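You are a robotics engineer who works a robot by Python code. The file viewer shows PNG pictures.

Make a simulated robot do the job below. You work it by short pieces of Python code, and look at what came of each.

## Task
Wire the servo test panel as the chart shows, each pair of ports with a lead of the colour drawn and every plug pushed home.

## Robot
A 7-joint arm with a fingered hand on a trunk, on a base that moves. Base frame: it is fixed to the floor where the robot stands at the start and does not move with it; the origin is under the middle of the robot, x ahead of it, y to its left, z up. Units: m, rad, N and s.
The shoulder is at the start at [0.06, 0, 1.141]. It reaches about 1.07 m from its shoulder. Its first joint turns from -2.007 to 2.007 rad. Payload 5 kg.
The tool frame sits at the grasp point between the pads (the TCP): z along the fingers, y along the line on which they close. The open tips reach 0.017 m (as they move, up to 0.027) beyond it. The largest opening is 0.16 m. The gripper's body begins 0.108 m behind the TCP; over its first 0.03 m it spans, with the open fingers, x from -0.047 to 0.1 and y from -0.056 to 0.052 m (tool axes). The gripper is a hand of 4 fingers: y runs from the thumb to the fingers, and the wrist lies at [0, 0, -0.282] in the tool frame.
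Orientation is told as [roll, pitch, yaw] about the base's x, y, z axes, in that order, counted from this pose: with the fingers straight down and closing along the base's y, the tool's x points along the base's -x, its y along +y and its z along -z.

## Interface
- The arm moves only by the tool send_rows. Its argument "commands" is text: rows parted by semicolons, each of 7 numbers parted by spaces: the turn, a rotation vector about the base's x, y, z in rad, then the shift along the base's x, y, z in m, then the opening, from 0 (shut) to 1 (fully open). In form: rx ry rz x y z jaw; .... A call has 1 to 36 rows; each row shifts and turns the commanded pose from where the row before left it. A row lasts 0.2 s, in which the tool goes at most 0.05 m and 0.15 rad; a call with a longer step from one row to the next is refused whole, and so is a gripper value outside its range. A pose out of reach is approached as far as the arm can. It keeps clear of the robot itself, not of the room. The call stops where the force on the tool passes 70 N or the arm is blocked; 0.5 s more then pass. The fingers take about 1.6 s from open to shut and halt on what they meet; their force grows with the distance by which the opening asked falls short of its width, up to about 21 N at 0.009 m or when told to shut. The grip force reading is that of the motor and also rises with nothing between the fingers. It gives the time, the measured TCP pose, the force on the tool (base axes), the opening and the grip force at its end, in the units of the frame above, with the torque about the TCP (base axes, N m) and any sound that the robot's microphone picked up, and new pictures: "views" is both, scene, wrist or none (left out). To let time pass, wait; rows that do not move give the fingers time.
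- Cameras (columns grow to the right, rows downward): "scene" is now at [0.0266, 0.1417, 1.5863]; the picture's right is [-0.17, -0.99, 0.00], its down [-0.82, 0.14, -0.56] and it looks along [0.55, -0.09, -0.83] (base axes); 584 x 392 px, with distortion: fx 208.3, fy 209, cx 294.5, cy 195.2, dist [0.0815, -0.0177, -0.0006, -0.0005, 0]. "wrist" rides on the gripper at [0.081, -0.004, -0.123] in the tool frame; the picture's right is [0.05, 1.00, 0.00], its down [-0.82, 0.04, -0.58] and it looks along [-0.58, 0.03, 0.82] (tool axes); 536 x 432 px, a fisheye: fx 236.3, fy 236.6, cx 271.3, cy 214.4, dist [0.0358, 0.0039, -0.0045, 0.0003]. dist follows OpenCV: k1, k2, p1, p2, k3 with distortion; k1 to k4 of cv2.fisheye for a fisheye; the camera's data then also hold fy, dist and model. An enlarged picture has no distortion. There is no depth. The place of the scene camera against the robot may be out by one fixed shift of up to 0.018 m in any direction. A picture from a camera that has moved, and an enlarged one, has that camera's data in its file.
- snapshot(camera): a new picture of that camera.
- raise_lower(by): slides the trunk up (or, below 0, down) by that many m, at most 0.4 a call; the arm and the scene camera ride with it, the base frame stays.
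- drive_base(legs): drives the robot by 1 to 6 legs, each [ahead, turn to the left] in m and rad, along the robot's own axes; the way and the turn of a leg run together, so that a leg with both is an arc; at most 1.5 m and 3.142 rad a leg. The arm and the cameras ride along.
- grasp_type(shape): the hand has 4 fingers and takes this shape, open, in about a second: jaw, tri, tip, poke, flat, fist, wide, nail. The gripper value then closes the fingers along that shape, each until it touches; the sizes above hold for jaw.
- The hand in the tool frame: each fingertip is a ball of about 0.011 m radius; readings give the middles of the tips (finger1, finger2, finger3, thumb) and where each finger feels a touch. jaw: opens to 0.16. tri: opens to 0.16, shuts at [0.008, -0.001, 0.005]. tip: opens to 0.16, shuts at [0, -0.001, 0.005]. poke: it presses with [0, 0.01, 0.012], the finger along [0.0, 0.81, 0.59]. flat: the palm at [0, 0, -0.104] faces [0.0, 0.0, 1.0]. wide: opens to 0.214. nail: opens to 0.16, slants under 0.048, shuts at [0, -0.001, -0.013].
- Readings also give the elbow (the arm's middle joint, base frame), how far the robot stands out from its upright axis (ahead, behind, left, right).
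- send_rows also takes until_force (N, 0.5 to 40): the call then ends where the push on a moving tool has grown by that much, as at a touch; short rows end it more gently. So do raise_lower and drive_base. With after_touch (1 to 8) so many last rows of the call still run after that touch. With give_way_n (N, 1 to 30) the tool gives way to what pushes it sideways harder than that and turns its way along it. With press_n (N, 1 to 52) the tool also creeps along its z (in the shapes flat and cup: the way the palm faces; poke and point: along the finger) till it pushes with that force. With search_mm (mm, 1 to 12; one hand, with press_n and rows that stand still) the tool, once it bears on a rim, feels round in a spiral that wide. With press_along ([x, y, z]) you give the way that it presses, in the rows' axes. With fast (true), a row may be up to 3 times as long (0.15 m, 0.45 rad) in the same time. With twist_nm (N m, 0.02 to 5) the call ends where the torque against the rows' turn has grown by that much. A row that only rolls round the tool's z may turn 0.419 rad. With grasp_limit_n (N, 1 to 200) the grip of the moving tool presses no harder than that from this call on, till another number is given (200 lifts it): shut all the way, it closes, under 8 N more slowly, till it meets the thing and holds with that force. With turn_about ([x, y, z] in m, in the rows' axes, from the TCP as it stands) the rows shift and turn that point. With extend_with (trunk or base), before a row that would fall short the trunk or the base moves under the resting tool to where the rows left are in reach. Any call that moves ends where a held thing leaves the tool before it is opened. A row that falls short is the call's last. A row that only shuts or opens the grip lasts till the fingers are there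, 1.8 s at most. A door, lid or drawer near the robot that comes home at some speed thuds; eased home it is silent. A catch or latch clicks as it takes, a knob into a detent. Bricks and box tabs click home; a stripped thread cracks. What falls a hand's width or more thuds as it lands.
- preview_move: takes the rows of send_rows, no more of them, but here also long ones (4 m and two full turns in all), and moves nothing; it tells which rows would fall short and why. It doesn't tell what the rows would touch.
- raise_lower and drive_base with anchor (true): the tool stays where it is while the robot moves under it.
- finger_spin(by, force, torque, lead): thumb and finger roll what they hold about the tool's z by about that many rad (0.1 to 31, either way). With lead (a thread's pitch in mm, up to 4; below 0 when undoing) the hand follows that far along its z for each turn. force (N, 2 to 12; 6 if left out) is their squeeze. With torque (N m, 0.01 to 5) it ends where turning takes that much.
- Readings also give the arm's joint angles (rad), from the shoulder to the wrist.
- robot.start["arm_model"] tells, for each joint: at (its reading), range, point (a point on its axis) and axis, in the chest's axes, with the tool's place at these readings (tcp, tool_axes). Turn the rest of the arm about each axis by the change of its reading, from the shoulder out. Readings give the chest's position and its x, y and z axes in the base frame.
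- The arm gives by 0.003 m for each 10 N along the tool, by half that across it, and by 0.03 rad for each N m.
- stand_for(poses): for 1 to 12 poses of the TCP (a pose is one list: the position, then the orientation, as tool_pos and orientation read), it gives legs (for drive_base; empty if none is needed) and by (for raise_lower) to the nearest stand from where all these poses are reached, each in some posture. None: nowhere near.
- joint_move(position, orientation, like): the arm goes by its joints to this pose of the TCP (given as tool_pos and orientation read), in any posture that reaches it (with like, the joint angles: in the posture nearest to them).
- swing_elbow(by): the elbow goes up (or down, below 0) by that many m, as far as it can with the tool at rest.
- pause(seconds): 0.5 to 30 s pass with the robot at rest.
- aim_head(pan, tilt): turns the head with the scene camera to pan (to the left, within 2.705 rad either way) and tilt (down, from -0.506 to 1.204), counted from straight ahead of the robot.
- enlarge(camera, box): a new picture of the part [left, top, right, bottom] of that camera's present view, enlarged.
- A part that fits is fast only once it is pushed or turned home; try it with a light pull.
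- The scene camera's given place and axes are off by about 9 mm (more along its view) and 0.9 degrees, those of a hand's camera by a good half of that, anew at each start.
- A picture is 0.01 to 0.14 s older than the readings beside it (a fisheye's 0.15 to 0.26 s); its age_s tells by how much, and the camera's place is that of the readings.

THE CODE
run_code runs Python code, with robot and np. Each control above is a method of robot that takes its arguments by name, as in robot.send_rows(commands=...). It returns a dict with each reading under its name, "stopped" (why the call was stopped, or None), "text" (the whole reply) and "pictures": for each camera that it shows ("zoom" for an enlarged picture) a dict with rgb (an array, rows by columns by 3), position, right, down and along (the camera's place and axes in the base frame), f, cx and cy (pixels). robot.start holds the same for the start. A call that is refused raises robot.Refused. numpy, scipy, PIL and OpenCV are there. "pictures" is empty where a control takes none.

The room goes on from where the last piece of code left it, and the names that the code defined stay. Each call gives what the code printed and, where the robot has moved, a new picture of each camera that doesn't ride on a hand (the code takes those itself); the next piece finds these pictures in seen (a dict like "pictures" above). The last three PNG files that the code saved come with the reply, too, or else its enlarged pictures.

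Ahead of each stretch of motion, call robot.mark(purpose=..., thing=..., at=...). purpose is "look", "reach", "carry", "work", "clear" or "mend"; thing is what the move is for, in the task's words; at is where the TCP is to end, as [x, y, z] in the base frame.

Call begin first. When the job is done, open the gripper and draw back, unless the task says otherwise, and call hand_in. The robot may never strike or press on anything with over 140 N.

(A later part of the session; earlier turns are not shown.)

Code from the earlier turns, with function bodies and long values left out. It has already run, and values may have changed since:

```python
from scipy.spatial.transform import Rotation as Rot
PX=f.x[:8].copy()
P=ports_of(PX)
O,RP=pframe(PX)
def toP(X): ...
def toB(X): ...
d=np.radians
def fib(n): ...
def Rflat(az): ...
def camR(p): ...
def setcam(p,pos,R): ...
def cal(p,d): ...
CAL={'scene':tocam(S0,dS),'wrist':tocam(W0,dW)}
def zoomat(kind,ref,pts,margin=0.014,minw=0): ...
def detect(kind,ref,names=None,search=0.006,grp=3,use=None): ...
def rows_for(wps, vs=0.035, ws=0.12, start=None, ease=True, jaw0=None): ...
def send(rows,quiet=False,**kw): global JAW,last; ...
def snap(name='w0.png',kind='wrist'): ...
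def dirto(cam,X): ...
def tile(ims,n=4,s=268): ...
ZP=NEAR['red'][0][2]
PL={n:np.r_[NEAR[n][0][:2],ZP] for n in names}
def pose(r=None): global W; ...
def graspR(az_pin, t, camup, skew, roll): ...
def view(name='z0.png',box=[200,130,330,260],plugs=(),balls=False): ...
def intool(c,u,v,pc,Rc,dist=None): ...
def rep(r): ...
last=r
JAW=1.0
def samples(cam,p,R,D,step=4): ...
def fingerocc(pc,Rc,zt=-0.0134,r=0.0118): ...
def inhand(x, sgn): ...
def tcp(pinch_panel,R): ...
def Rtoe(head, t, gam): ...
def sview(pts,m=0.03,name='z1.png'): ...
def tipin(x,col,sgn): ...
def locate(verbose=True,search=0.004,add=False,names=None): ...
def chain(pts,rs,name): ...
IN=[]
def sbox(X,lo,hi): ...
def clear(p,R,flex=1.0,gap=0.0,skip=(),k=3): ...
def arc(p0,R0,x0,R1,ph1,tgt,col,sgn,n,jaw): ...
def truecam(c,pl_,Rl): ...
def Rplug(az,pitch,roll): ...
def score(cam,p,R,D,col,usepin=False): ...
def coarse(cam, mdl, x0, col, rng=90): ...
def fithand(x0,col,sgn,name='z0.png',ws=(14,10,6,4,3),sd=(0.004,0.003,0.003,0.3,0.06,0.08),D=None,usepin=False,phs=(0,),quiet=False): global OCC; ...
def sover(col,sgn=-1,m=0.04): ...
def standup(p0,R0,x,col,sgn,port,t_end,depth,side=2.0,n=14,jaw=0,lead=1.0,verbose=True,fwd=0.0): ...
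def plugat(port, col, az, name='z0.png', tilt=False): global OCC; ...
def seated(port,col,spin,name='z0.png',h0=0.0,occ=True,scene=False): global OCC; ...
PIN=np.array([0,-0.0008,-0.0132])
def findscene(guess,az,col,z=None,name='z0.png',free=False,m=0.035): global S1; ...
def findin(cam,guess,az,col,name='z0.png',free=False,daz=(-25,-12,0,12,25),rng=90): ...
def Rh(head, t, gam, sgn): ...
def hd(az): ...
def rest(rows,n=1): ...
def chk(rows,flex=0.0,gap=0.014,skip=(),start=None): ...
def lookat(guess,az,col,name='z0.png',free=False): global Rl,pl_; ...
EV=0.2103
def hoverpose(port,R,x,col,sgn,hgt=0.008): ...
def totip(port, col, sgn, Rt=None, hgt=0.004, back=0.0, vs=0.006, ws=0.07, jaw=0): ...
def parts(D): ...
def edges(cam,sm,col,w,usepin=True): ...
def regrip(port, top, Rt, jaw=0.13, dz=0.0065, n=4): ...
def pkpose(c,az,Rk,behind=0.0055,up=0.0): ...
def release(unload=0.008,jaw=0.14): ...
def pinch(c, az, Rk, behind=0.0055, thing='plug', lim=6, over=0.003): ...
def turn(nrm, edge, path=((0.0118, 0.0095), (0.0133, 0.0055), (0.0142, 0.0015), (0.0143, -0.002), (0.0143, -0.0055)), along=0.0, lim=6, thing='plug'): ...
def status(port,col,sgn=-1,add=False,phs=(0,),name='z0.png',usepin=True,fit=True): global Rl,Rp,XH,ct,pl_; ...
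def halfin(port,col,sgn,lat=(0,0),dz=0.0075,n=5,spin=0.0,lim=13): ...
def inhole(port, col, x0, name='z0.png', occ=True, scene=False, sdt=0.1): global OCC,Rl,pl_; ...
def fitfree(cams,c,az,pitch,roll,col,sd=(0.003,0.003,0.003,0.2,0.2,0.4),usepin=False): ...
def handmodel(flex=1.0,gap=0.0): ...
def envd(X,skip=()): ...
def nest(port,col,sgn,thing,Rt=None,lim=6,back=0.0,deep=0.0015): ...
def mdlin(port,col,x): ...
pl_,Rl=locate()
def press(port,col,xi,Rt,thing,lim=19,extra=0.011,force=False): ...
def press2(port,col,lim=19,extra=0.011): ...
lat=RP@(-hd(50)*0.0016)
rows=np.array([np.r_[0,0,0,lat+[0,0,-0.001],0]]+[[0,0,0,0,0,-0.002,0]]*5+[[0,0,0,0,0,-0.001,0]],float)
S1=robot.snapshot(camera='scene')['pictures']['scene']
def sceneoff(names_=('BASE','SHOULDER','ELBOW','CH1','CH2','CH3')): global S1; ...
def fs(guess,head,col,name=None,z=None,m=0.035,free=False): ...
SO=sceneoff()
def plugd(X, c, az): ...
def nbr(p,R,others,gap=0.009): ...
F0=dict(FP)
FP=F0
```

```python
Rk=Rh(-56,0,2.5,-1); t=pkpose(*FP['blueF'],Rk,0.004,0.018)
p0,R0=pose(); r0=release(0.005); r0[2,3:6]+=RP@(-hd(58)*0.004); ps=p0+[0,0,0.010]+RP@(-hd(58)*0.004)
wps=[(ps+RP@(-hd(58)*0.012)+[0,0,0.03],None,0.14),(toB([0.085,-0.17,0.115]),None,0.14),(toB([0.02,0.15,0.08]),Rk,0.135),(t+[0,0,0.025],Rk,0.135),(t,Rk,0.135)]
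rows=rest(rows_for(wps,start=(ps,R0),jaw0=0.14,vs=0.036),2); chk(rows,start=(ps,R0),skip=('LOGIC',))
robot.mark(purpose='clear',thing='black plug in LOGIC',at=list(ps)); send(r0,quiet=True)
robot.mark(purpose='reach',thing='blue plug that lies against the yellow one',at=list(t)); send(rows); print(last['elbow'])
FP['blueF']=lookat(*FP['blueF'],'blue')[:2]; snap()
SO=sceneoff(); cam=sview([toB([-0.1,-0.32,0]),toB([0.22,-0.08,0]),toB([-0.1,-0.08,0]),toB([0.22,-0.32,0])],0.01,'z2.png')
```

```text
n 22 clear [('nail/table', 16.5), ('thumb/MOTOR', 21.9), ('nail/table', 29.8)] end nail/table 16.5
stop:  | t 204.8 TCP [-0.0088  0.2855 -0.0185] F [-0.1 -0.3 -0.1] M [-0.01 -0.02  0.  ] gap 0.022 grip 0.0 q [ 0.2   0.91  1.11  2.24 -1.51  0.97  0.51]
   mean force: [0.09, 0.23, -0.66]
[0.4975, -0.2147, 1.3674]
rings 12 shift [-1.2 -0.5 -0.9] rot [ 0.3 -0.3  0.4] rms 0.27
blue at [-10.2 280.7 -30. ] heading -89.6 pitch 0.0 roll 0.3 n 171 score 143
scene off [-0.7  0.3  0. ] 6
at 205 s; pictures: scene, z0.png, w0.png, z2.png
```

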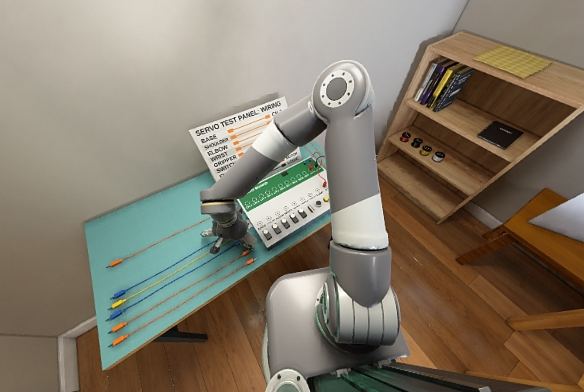

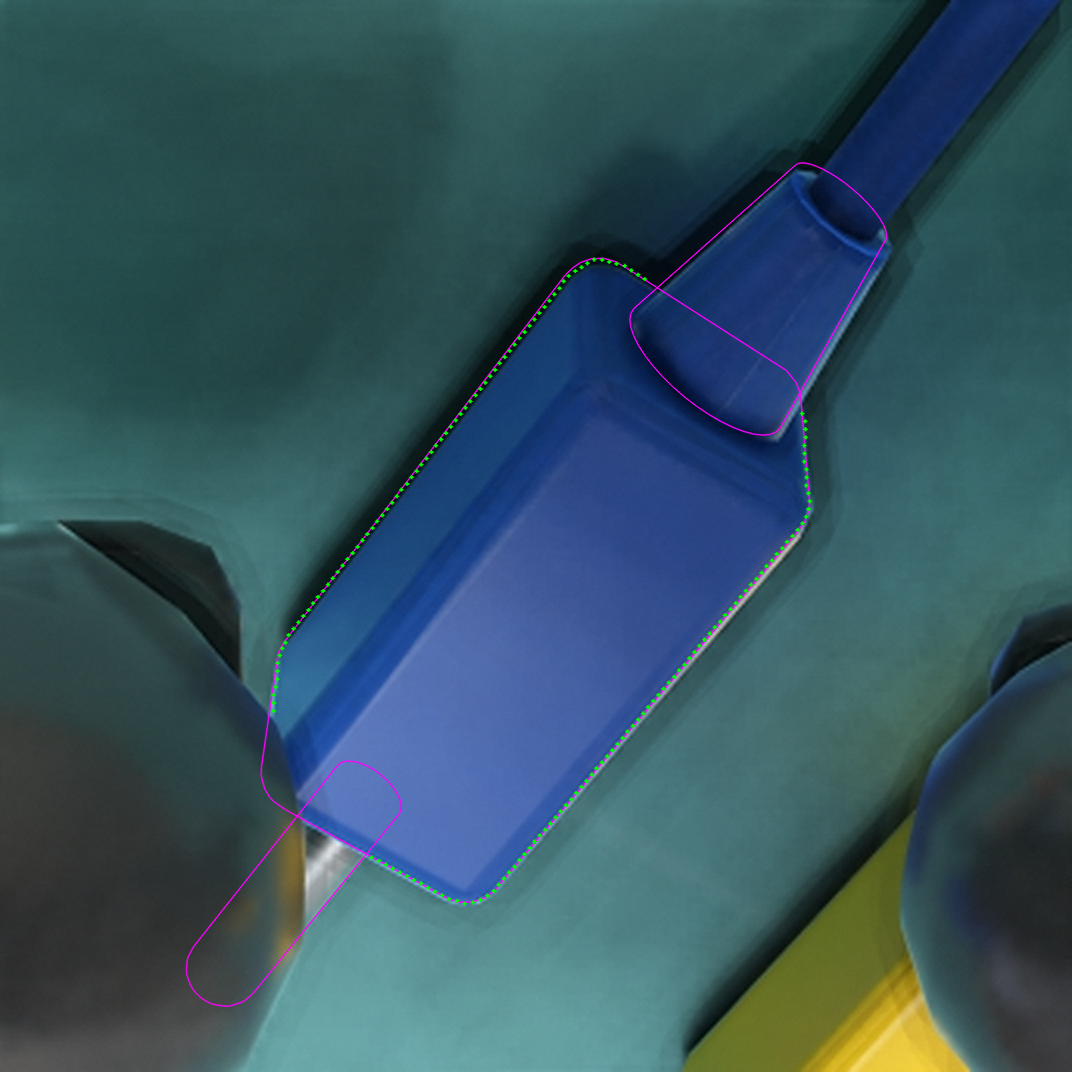

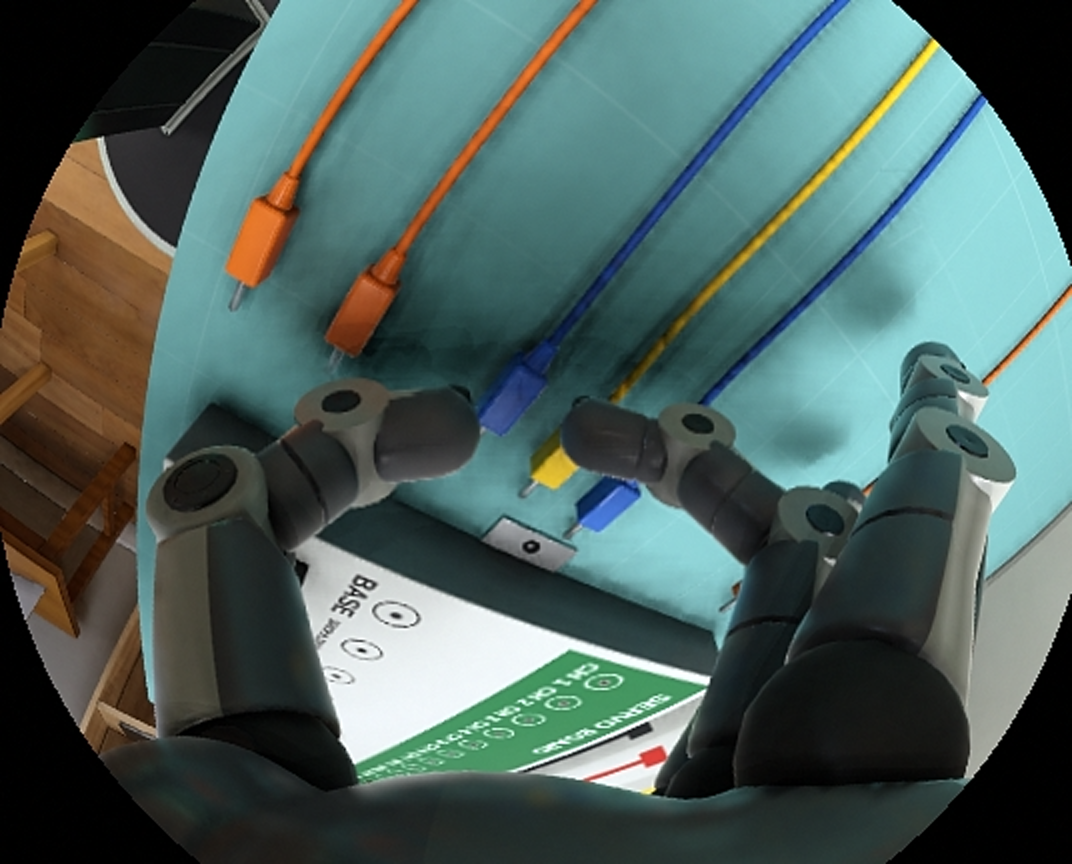

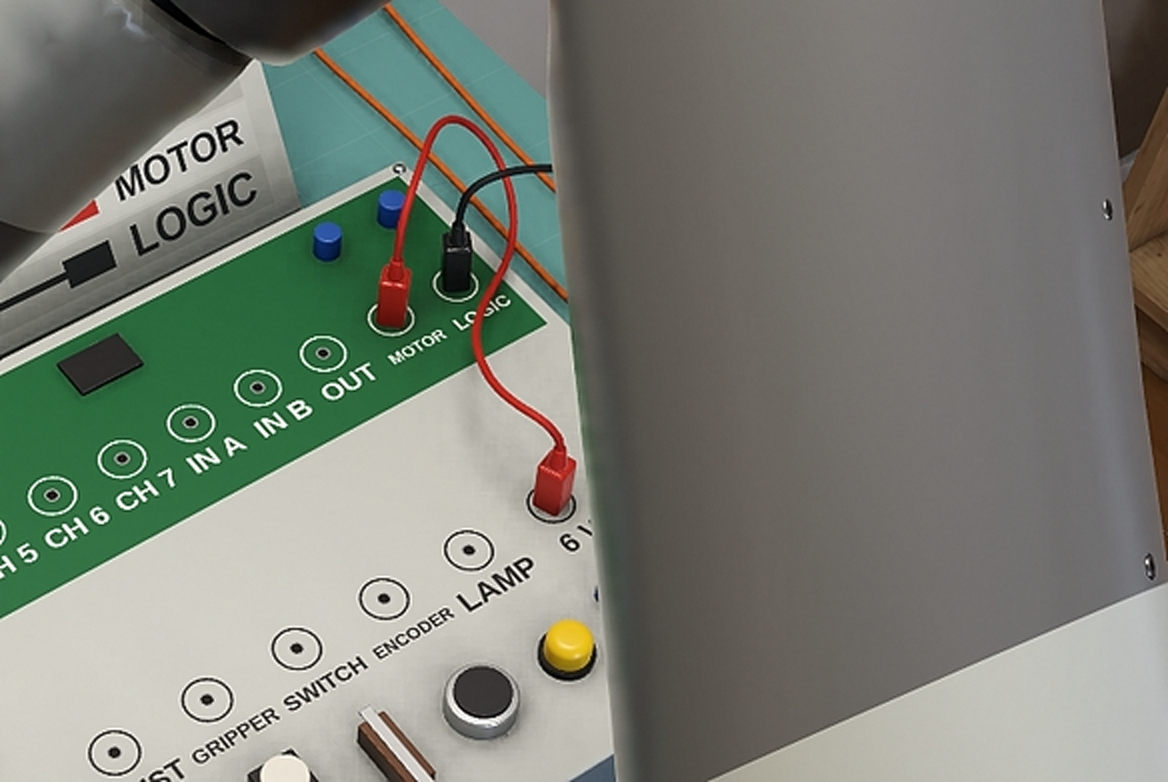

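```python
t=pkpose(*FP['blueF'],Rk,0.004,0.003); dv=t-pl_
rows=np.array([np.r_[0,0,0,dv*[1,1,0.4],0.135],np.r_[0,0,0,dv*[0,0,0.35],0.135],np.r_[0,0,0,dv*[0,0,0.25],0.135]])
robot.mark(purpose='reach',thing='blue plug that lies against the yellow one',at=list(pose()[0]+dv)); r=send(rows,until_force=4)
sl=RP@np.array([-0.001,0.024,0.002])
robot.mark(purpose='carry',thing='blue plug, moved back to make room for the thumb at the yellow plug',at=list(pose()[0]+sl))
send([[0,0,0,0,0,0,0]]+[np.r_[0,0,0,sl*f,0] for f in(0.15,0.35,0.35,0.15)],grasp_limit_n=4)
Ry=Rh(-58,0,4,-1); ty=pkpose(*FP['yellow'],Ry,0.003,0.016); ps=t+sl
rows=np.r_[[[0,0,0,0,0,0,0.135]],rest(rows_for([(ps+[0,0,0.012],None,0.135),(ty+RP@np.array([-0.008,0.008,0.003]),Ry,0.135),(ty,Ry,0.135)],start=(ps,Rl),vs=0.016,jaw0=0.135),2)]
robot.mark(purpose='reach',thing='first plug of the yellow lead',at=list(ty)); send(rows)
FP['yellow']=lookat(*FP['yellow'],'yellow')[:2]
FP['blueF']=lookat(FP['blueF'][0]+sl*[1,1,0],PX[3]+d(-70),'blue',name='z1.png')[:2]; snap()
print(nbr(pkpose(*FP['yellow'],Ry,0.003),Ry,['blueF','blueB','orB']))
```

```text
stop:  | t 205.9 TCP [-0.009   0.285  -0.0354] F [-0.3  0.9  0.5] M [ 0.01 -0.    0.  ] gap 0.022 grip 0.1 q [ 0.17  0.95  1.07  2.23 -1.56  0.96  0.54]
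   touch: [-, [-0.0069, 0.0287, -0.0053], -, -]
stop:  | t 207.7 TCP [-0.0095  0.3081 -0.0339] F [1.5 0.6 1.3] M [ 0.12 -0.09 -0.02] gap 0.0087 grip 4.2 q [ 0.12  0.95  1.07  2.22 -1.57  0.96  0.58]
   touch: [[0.0297, 0.1076, 0.0071], [0.0016, 0.0036, -0.0113], -, [-0.0013, -0.0084, -0.0105]]
stop:  | t 210.5 TCP [ 0.02    0.2746 -0.0238] F [ 0.1 -0.3  0.1] M [-0.01  0.03  0.01] gap 0.022 grip 0.0 q [ 0.22  0.94  1.09  2.18 -1.54  0.96  0.48]
   mean force: [0.59, -0.3, 0.08]
rings 10 shift [-0.8 -0.2 -1.2] rot [-0.  -0.6 -0.8] rms 0.25
yellow at [ 19.1 271.1 -30. ] heading -92.0 pitch -0.1 roll -0.0 n 167 score 155
rings 10 shift [-0.8 -0.2 -1.2] rot [-0.  -0.6 -0.9] rms 0.24
blue at [ -8.9 302.7 -30. ] heading -60.4 pitch -0.0 roll -0.0 n 185 score 132
{'blueF': [16.3, 42.5, 5.5], 'blueB': [-0.1, -2.1, 25.4], 'orB': [24.1, 44.4, 26.9]}
at 211 s; pictures: scene, z0.png, z1.png, w0.png
```

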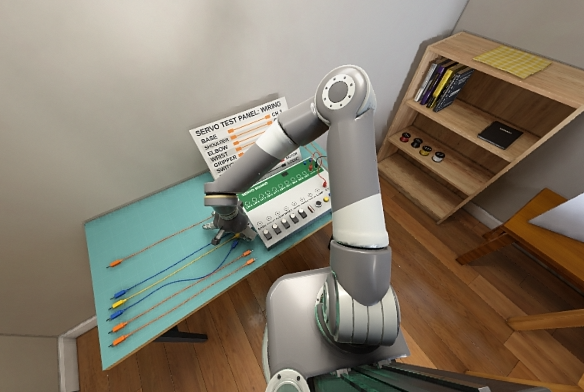

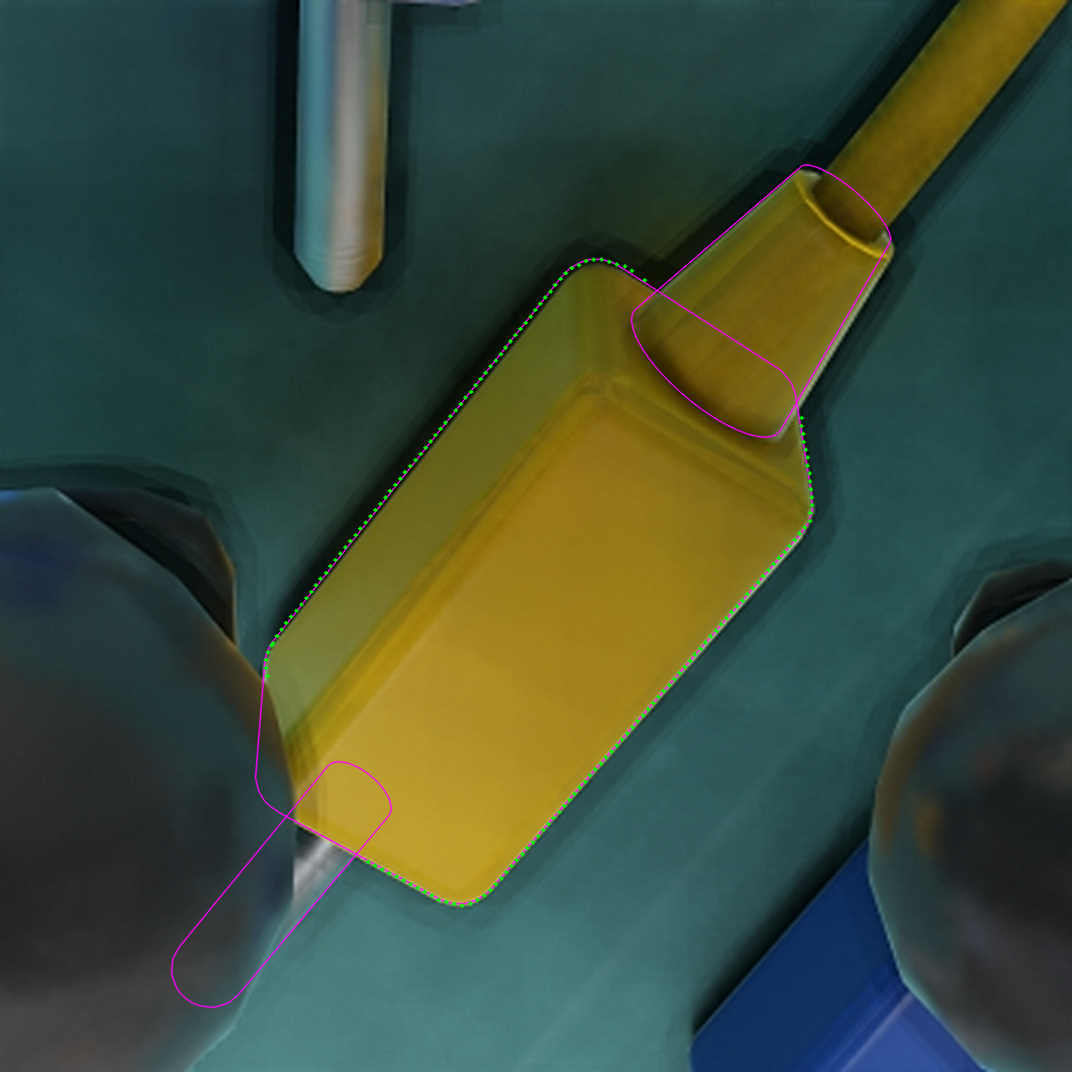

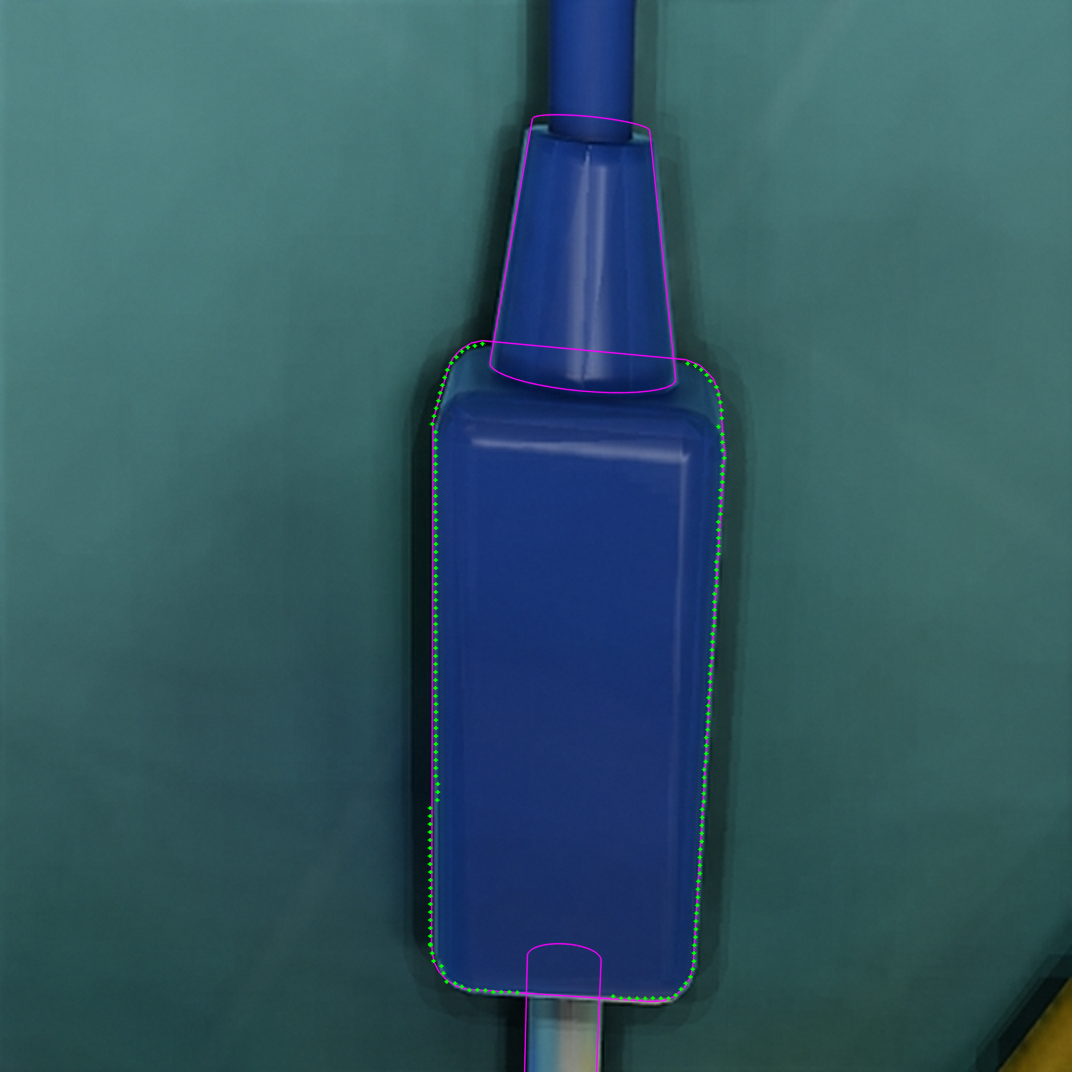

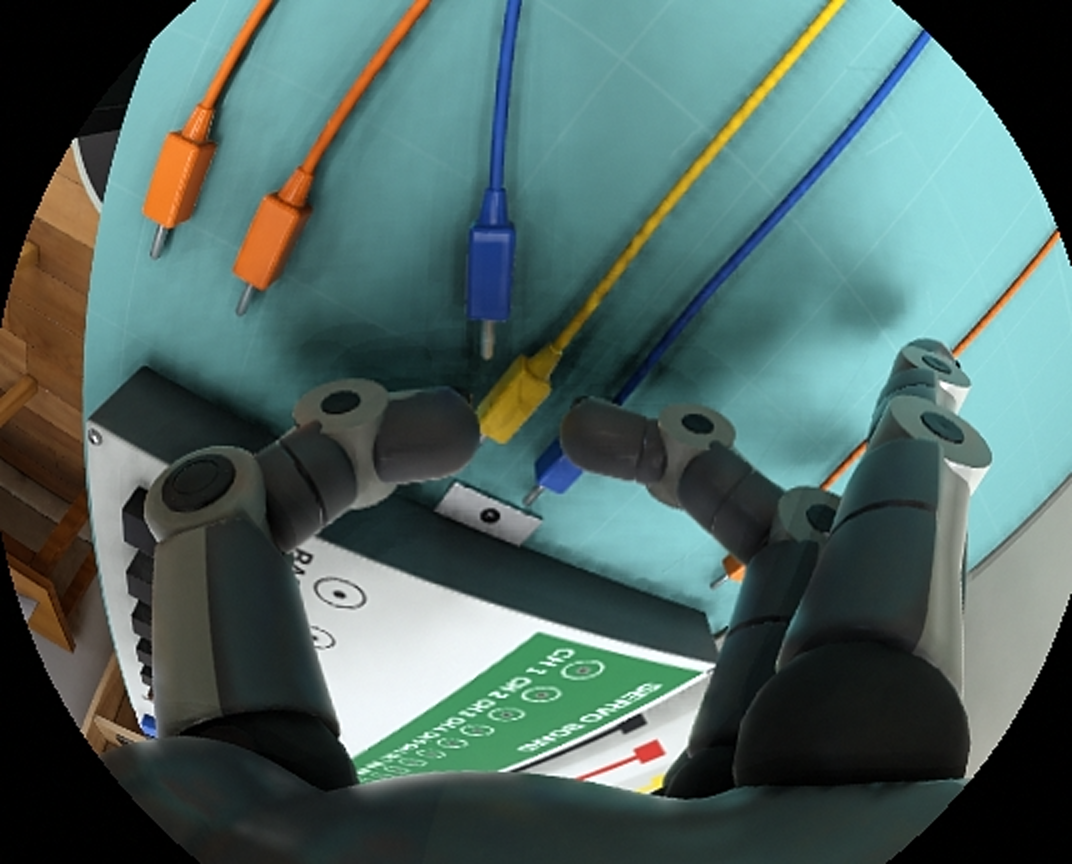

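```python
def pinch(c,az,Rk,behind=0.0035,thing='plug',lim=7,over=0.003,uf=4.5,tol=0.001):
    pc,Rc=pose(); off=pc-pl_; Rk_=Rc@Rl.T@Rk; t=pkpose(c,az,Rk,behind)+off
    rows=rows_for([(np.r_[t[:2],pc[2]-0.005],Rk_,None),(t+[0,0,0.003],None,None)],vs=0.005,ease=False,start=(pc,Rc)); rows=np.r_[rows,[[0,0,0,0,0,-(0.003+over)/3,JAW]]*3]
    robot.mark(purpose='reach',thing=thing,at=list(t))
    r=send(rows,until_force=uf); hgt=(pose(r)[0]-t)[2]; print('above the aim by %.1f mm'%(hgt*1000))
    if hgt>tol: print('TOO HIGH, not shut'); return False
    send([[0,0,0,0,0,0,0]],grasp_limit_n=lim,press_n=4); return True
print(clear(pkpose(*FP['yellow'],Ry,0.0025),Ry,flex=0,gap=0.01,k=6))
ok=pinch(*FP['yellow'],Ry,behind=0.0025,thing='first plug of the yellow lead')
if ok: XH=fithand([0.004,0,0.0055,0,0,0],'yellow',-1,usepin=False,sd=(0.004,0.003,0.003,0.1,0.2,0.08))
else: view()
```

```text
[('nail/table', np.float64(-2.0)), ('thumb/table', np.float64(-0.5)), ('finger/table', np.float64(0.6)), ('thumb/panel', np.float64(10.0)), ('outer+1/table', np.float64(11.0)), ('outer-1/table', np.float64(11.0))]
stop: stopped in row 3: the force on the tool changed by as much as was aske | t 211.6 TCP [ 0.0223  0.275  -0.0269] F [-0.7 -0.7  1.9] M [-0.03  0.04  0.02] gap 0.022 grip 0.1 q [ 0.21  0.95  1.08  2.18 -1.54  0.95  0.48]
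   touch: [-, -, -, [-0.0071, -0.0149, -0.0028]]
above the aim by 9.5 mm
TOO HIGH, not shut
at 212 s; pictures: scene, z0.png
```

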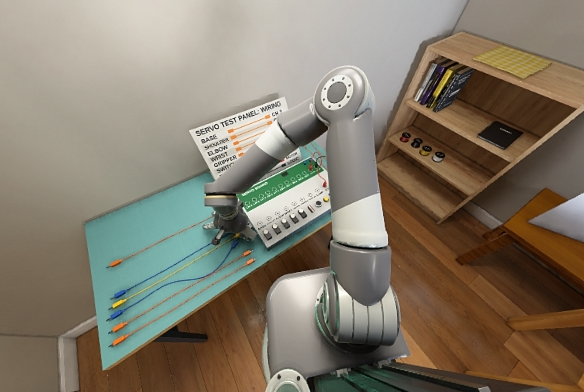

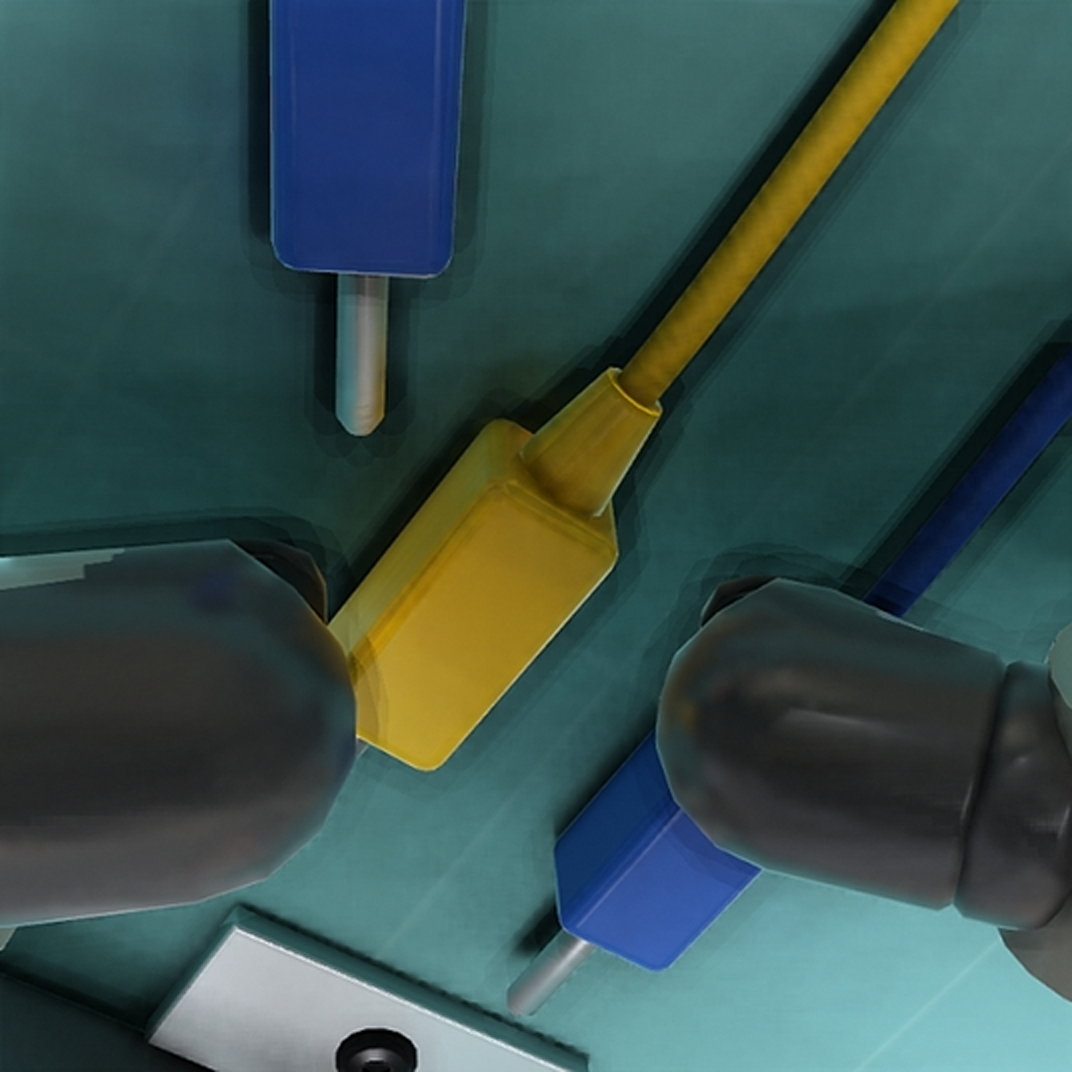

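```python
pl_,Rl=locate(); c,az=FP['yellow']; t=pkpose(c,az,Ry,0.003)-Rl[:,1]*0.0016; dv=t-pl_; print((dv@Rl*1000).round(1))
robot.mark(purpose='reach',thing='first plug of the yellow lead',at=list(pose()[0]+dv))
rows=np.array([np.r_[0,0,0,dv*[1,1,0]+[0,0,0.0012],0.14]]+[[0,0,0,0,0,(dv[2]+0.002)/2,0.14]]*2+[[0,0,0,0,0,-0.002,0.14]]*3)
r=send(rows,until_force=5); pl_,Rl=locate(); hgt=(pl_-t)[2]; print('above the aim by %.1f'%(hgt*1000))
if hgt<0.001:
    send([[0,0,0,0,0,0,0]]*2,grasp_limit_n=7,press_n=4); XH=fithand([0.004,0,0.0055,0,0,0],'yellow',-1,usepin=False,sd=(0.004,0.003,0.003,0.1,0.2,0.08))
else: view()
```

```text
rings 10 shift [-1.3  0.2 -0.2] rot [ 1.2 -0.5 -1.4] rms 0.27
[ 0.6 -2.5 10.8]
stop: stopped in row 3: the force on the tool changed by as much as was aske | t 212.8 TCP [ 0.0185  0.2741 -0.0259] F [-0.5  0.   5.2] M [-0.08  0.05 -0.03] gap 0.0226 grip 0.0 q [ 0.21  0.94  1.08  2.19 -1.54  0.95  0.49]
   touch: [-, -, -, [-0.0076, -0.0155, -0.0007]]
rings 10 shift [-2.2 -1.4 -0.6] rot [-0.4 -1.3 -0.5] rms 0.41
above the aim by 11.6
at 213 s; pictures: scene, z0.png
```

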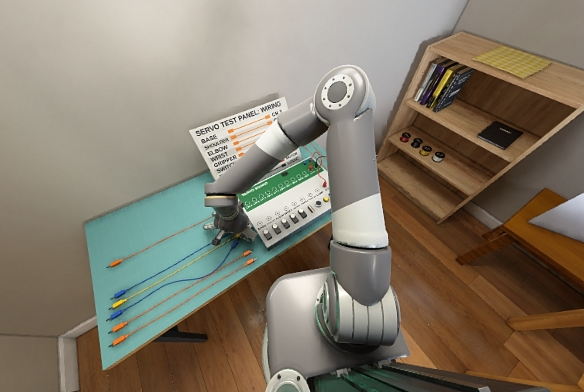

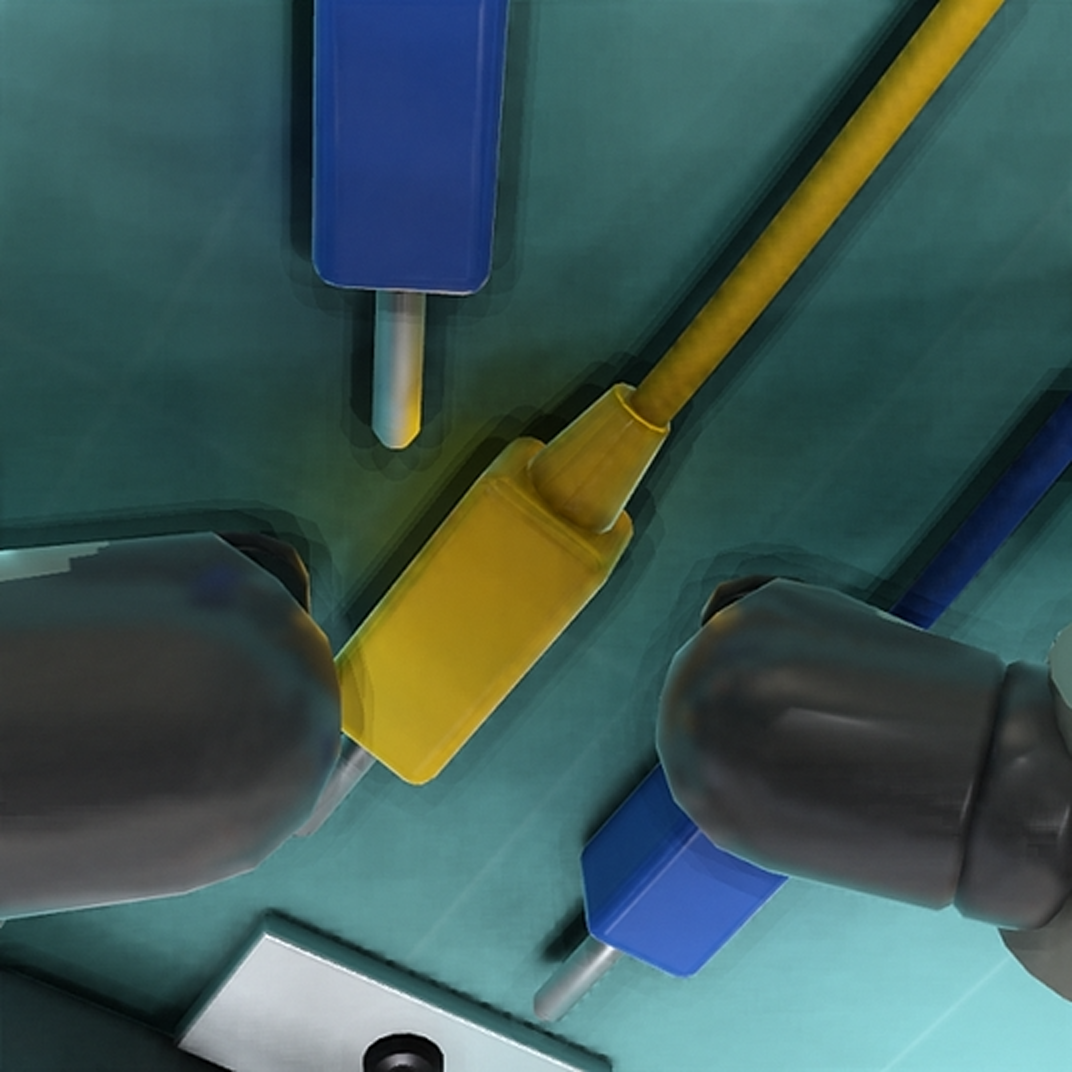

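```python
robot.mark(purpose='mend',thing='first plug of the yellow lead',at=list(pose()[0]+[0,0,0.004]))
send(rest(np.array([[0,0,0,0,0,0.003,0.15],[0,0,0,0,0,0.003,0.15]]),2)); print(last['fingertips'])
FP['yellow']=lookat(*FP['yellow'],'yellow')[:2]
def nailgap(c,az,p,R,tips):
    # room between the nails' tips and a lying plug, hand at p,R
    T=np.array(tips); out=[]
    for y in(T[3,1]+0.0092,T[1,1]-0.009):
        X=np.array([[x,y,-0.002] for x in np.linspace(-0.0076,0.0076,9)])@R.T+p; X[:,2]=c[2]; out.append(min(v.min() for v in plugd(toP(X),c,az)))
    return np.round(np.array(out)*1000,1)
for dy in(0,0.001,0.002,0.003):
    t=pkpose(*FP['yellow'],Ry,0.003)-Ry[:,1]*dy; print(dy,nailgap(*FP['yellow'],t,Ry,last['fingertips']),nbr(t,Ry,['blueF','blueB'],gap=0.012))
```

```text
stop:  | t 213.7 TCP [ 0.0202  0.2729 -0.0206] F [-0.9  0.  -0.2] M [0.02 0.   0.01] gap 0.0243 grip 0.0 q [ 0.22  0.93  1.09  2.19 -1.52  0.95  0.48]
   mean force: [0.2, -0.02, 0.33]
[[0.0303, 0.1235, -0.0134], [-0.0005, 0.0218, -0.0126], [-0.0305, 0.1257, -0.0151], [0.0003, -0.0267, -0.0143]]
rings 12 shift [-1.2 -0.7 -0.6] rot [ 0.1 -0.9 -1.1] rms 0.26
yellow at [ 18.8 270.5 -30. ] heading -91.1 pitch -0.1 roll -0.1 n 183 score 166
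0 [3.1 3.9] {'blueF': [17.1, 43.3, 7.1], 'blueB': [-0.5, -2.6, 25.3]}
0.001 [4.  2.9] {'blueF': [17.5, 43.5, 7.8], 'blueB': [-0.4, -2.2, 25.1]}
0.002 [4.8 2. ] {'blueF': [17.8, 43.8, 8.5], 'blueB': [-0.2, -1.7, 24.9]}
0.003 [5.7 1.1] {'blueF': [18.2, 44.1, 9.2], 'blueB': [-0.2, -1.4, 24.7]}
at 214 s; pictures: scene, z0.png
```

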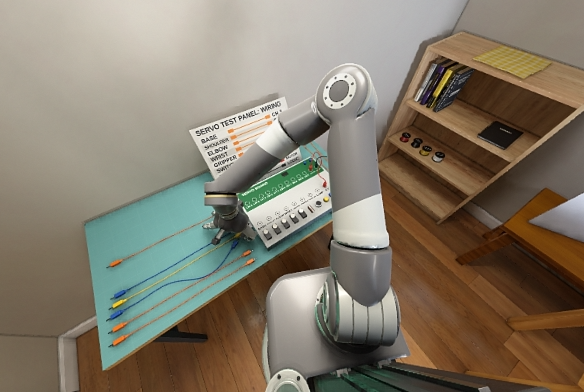

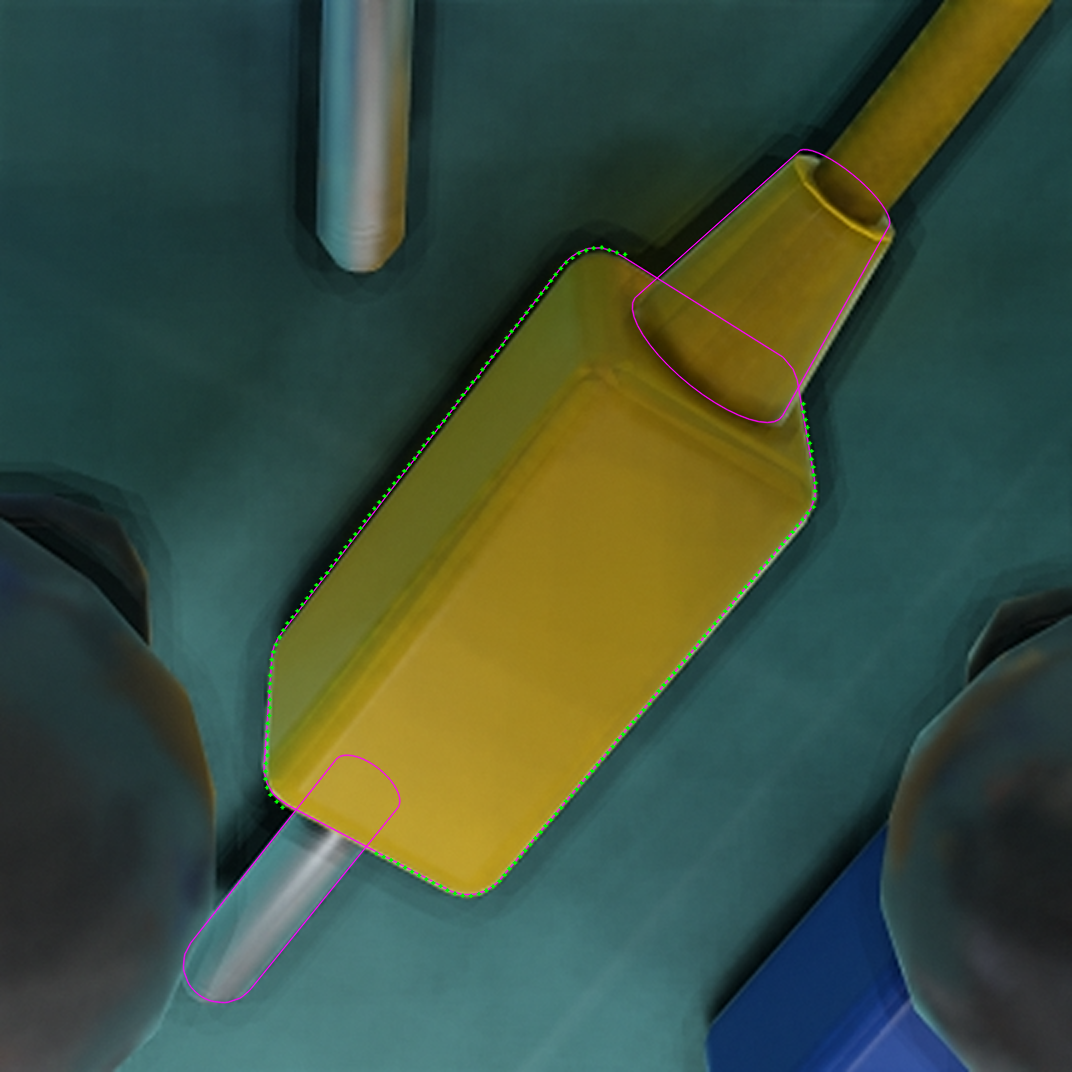

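```python
def pinch(c,az,Rk,behind=0.0035,thing='plug',lim=7,over=0.003,uf=4.5,tol=0.001,dy=0.0):
    global pl_,Rl
    pc,Rc=pose(); t=pkpose(c,az,Rk,behind)-Rk[:,1]*dy; dv=t-pl_; rv=Rot.from_matrix(Rk@Rl.T).as_rotvec(); n=max(1,int(np.ceil(np.linalg.norm(rv)/0.1)))
    h1=min(0.002,max(0,-dv[2]-0.014)); k=max(1,int(np.ceil((-dv[2]-h1-0.002)/0.005)))
    rows=np.array([np.r_[rv/n,(dv*[1,1,0]-[0,0,h1])/n,JAW]]*n+[[0,0,0,0,0,(dv[2]+h1+0.002)/k,JAW]]*k+[[0,0,0,0,0,-(0.002+over)/3,JAW]]*3)
    robot.mark(purpose='reach',thing=thing,at=list(pc+dv))
    r=send(rows,until_force=uf); hgt=(pose(r)[0]-pc-dv)[2]; print('above the aim by %.1f mm'%(hgt*1000))
    if hgt>tol: print('TOO HIGH, not shut'); view(); return False
    send([[0,0,0,0,0,0,0]],grasp_limit_n=lim,press_n=4); return True
ok=pinch(*FP['yellow'],Ry,behind=0.0025,dy=0.0007,thing='first plug of the yellow lead')
if ok: XH=fithand([0.004,0,0.0055,0,0,0],'yellow',-1,usepin=False,sd=(0.004,0.003,0.003,0.1,0.2,0.08))
```

```text
stop: stopped in row 7: the force on the tool changed by as much as was aske | t 215.7 TCP [ 0.0207  0.2735 -0.0351] F [-0.7  0.4  0.5] M [-0.   -0.04  0.03] gap 0.0234 grip 0.0 q [ 0.2   0.96  1.06  2.19 -1.55  0.92  0.51]
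   touch: [-, [-0.006, 0.0312, -0.0057], -, -]
above the aim by 1.9 mm
TOO HIGH, not shut
at 216 s; pictures: scene, z0.png
```

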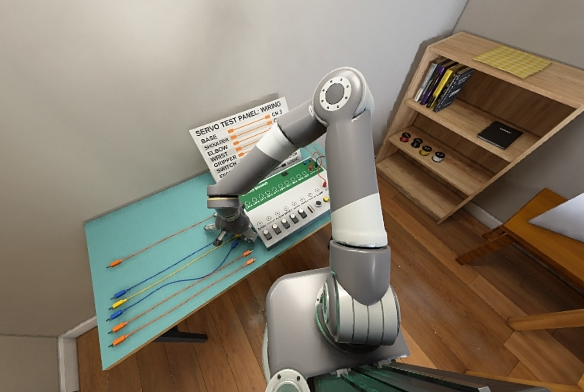

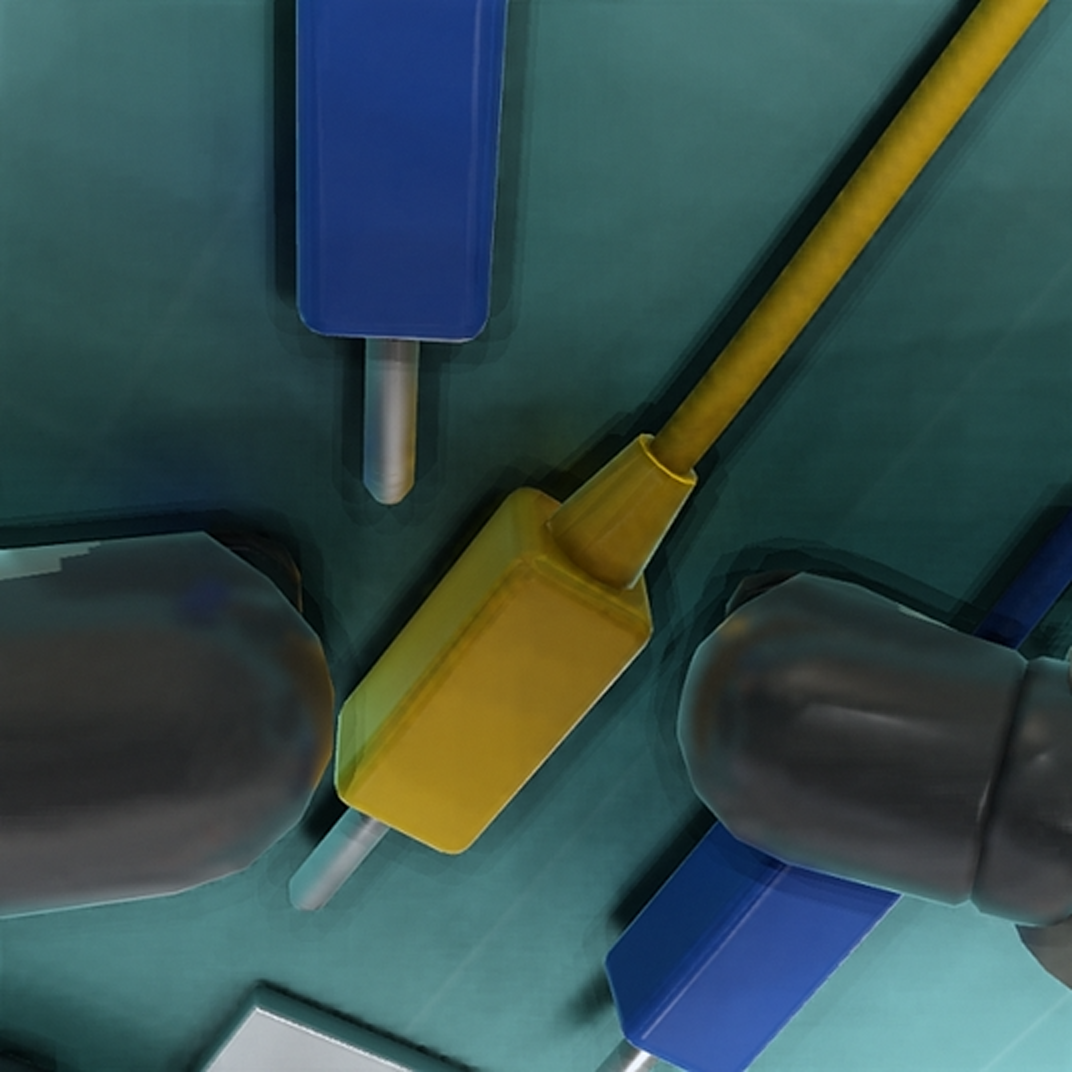

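```python
rows=np.array([[0,0,d(5),0,0,0,0.11]]+[[0,0,0,0,0,-0.0015,0.11]]*3)
r=send(rows,until_force=6); pl_,Rl=locate(); hp_=(pl_+Rl@PIN)[2]-ZP+0.006; print('pinch over the table %.1f'%(hp_*1000))
if hp_<0.0125:
    send([[0,0,0,0,0,0,0]]*2,grasp_limit_n=7,press_n=4); XH=fithand([0.004,0,0.0055,0,0,0],'yellow',-1,usepin=False,sd=(0.004,0.003,0.003,0.1,0.2,0.08))
else: view()
```

```text
stop: stopped in row 4: the force on the tool changed by as much as was aske | t 217.3 TCP [ 0.0189  0.2717 -0.0379] F [ 0.2 -0.4  0.9] M [0.   0.01 0.02] gap 0.015 grip 1.1 q [ 0.21  0.96  1.05  2.18 -1.55  0.92  0.42]
   touch: [-, -, -, [-0.0011, -0.0192, -0.0035]]
rings 8 shift [-0.9 -0.6 -0.1] rot [ 1.9 -0.5 -0.6] rms 0.36
pinch over the table 11.2
stop:  | t 218.7 TCP [ 0.0216  0.2733 -0.0385] F [2.2 1.4 6. ] M [ 0.31 -0.42 -0.01] gap 0.0097 grip 7.2 q [ 0.21  0.96  1.05  2.19 -1.56  0.9   0.44]
   mean force: [1.55, 1.37, 4.89] | touch: [[0.03, 0.1037, 0.0085], [0.0016, 0.0056, -0.0125], [-0.0303, 0.1047, 0.009], [-0.0028, -0.0083, -0.0109]]
in hand: behind 0.9 side 1.5 off 6.8 mm; pivot -0.7 yaw -4.0 roll 0.5 deg; n=39 score=30
at 219 s; pictures: scene, z0.png
```

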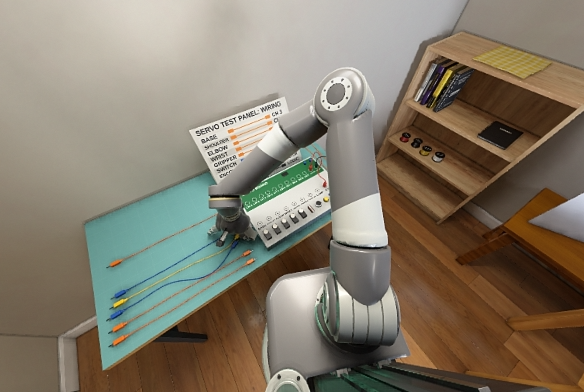

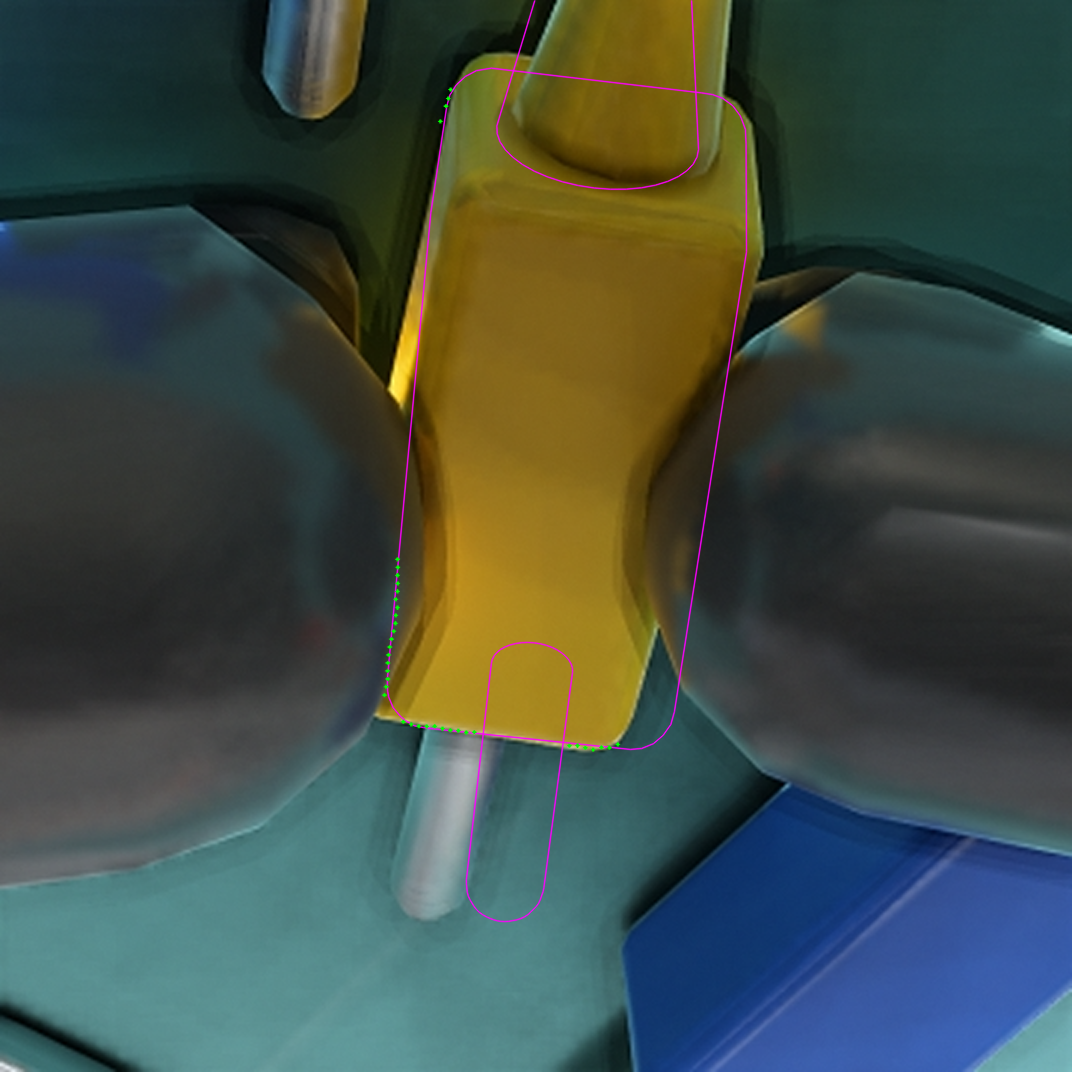

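```python
pc,Rc=pose(); Rt=Rh(90,0,7,-1); t=tcp([-0.027,EV+0.012,0.019],Rt)+[0,0,0.003]
wps=[(pc+[0,0,0.018],None,0),(toB([0.015,0.27,0.02]),Rh(-30,0,5,-1),0),(toB([-0.005,0.25,0.035]),Rh(30,0,7,-1),0),(t+RP@np.array([0.003,0.003,0.014]),Rh(80,0,7,-1),0),(t,Rt,0)]
rows=rest(rows_for(wps,vs=0.02,ws=0.14),2); chk(rows[2:],flex=1,gap=0,start=(pc+rows[:2,3:6].sum(0)-[0,0,0.003],Rc)); print(clear(tcp([-0.027,EV+0.0145,-0.005],Rt),Rt,k=5))
robot.mark(purpose='carry',thing='first plug of the yellow lead',at=list(t))
send(rows,grasp_limit_n=7); print(last['fingertips'],last['elbow'])
XH=fithand([0.001,0,0.006,0,0,0],'yellow',-1,usepin=True,sd=(0.004,0.003,0.003,0.2,0.15,0.08)); pl_,Rl=locate(); print(toP(pl_+Rl@PIN)); snap()
```

```text
n 21 clear [('nail/panel', 6.6), ('nail/panel', 10.5), ('nail/panel', 18.5)] end nail/panel 6.6
[('thumb/panel', np.float64(0.9)), ('finger/panel', np.float64(3.5)), ('outer+1/panel', np.float64(5.5)), ('nail/panel', np.float64(7.0)), ('outer+1/table', np.float64(14.7))]
stop:  | t 223.6 TCP [-0.0307  0.2192  0.0067] F [0.3 1.  0.4] M [ 0.02  0.03 -0.04] gap 0.0085 grip 7.3 q [ 0.44  0.99  1.25  2.23 -1.46  1.22 -2.35]
   mean force: [-0.16, 0.34, 0.38] | touch: [-, [0.0017, 0.0062, -0.0122], -, [-0.0006, -0.0073, -0.0119]]
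[[0.0297, 0.0941, 0.0036], [0.0002, 0.0136, -0.0122], [-0.0309, 0.0952, 0.0055], [0.0, -0.0173, -0.0146]] [0.484, -0.2917, 1.346]
in hand: behind 0.6 side 1.7 off 6.0 mm; pivot 5.8 yaw -0.7 roll 1.4 deg; n=93 score=69
rings 3 shift [-0.8 -3.  -0.6] rot [-2.3 -0.5  0.1] rms 0.66
[-0.02852966  0.21716906  0.01926436]
at 224 s; pictures: scene, z0.png, w0.png
```

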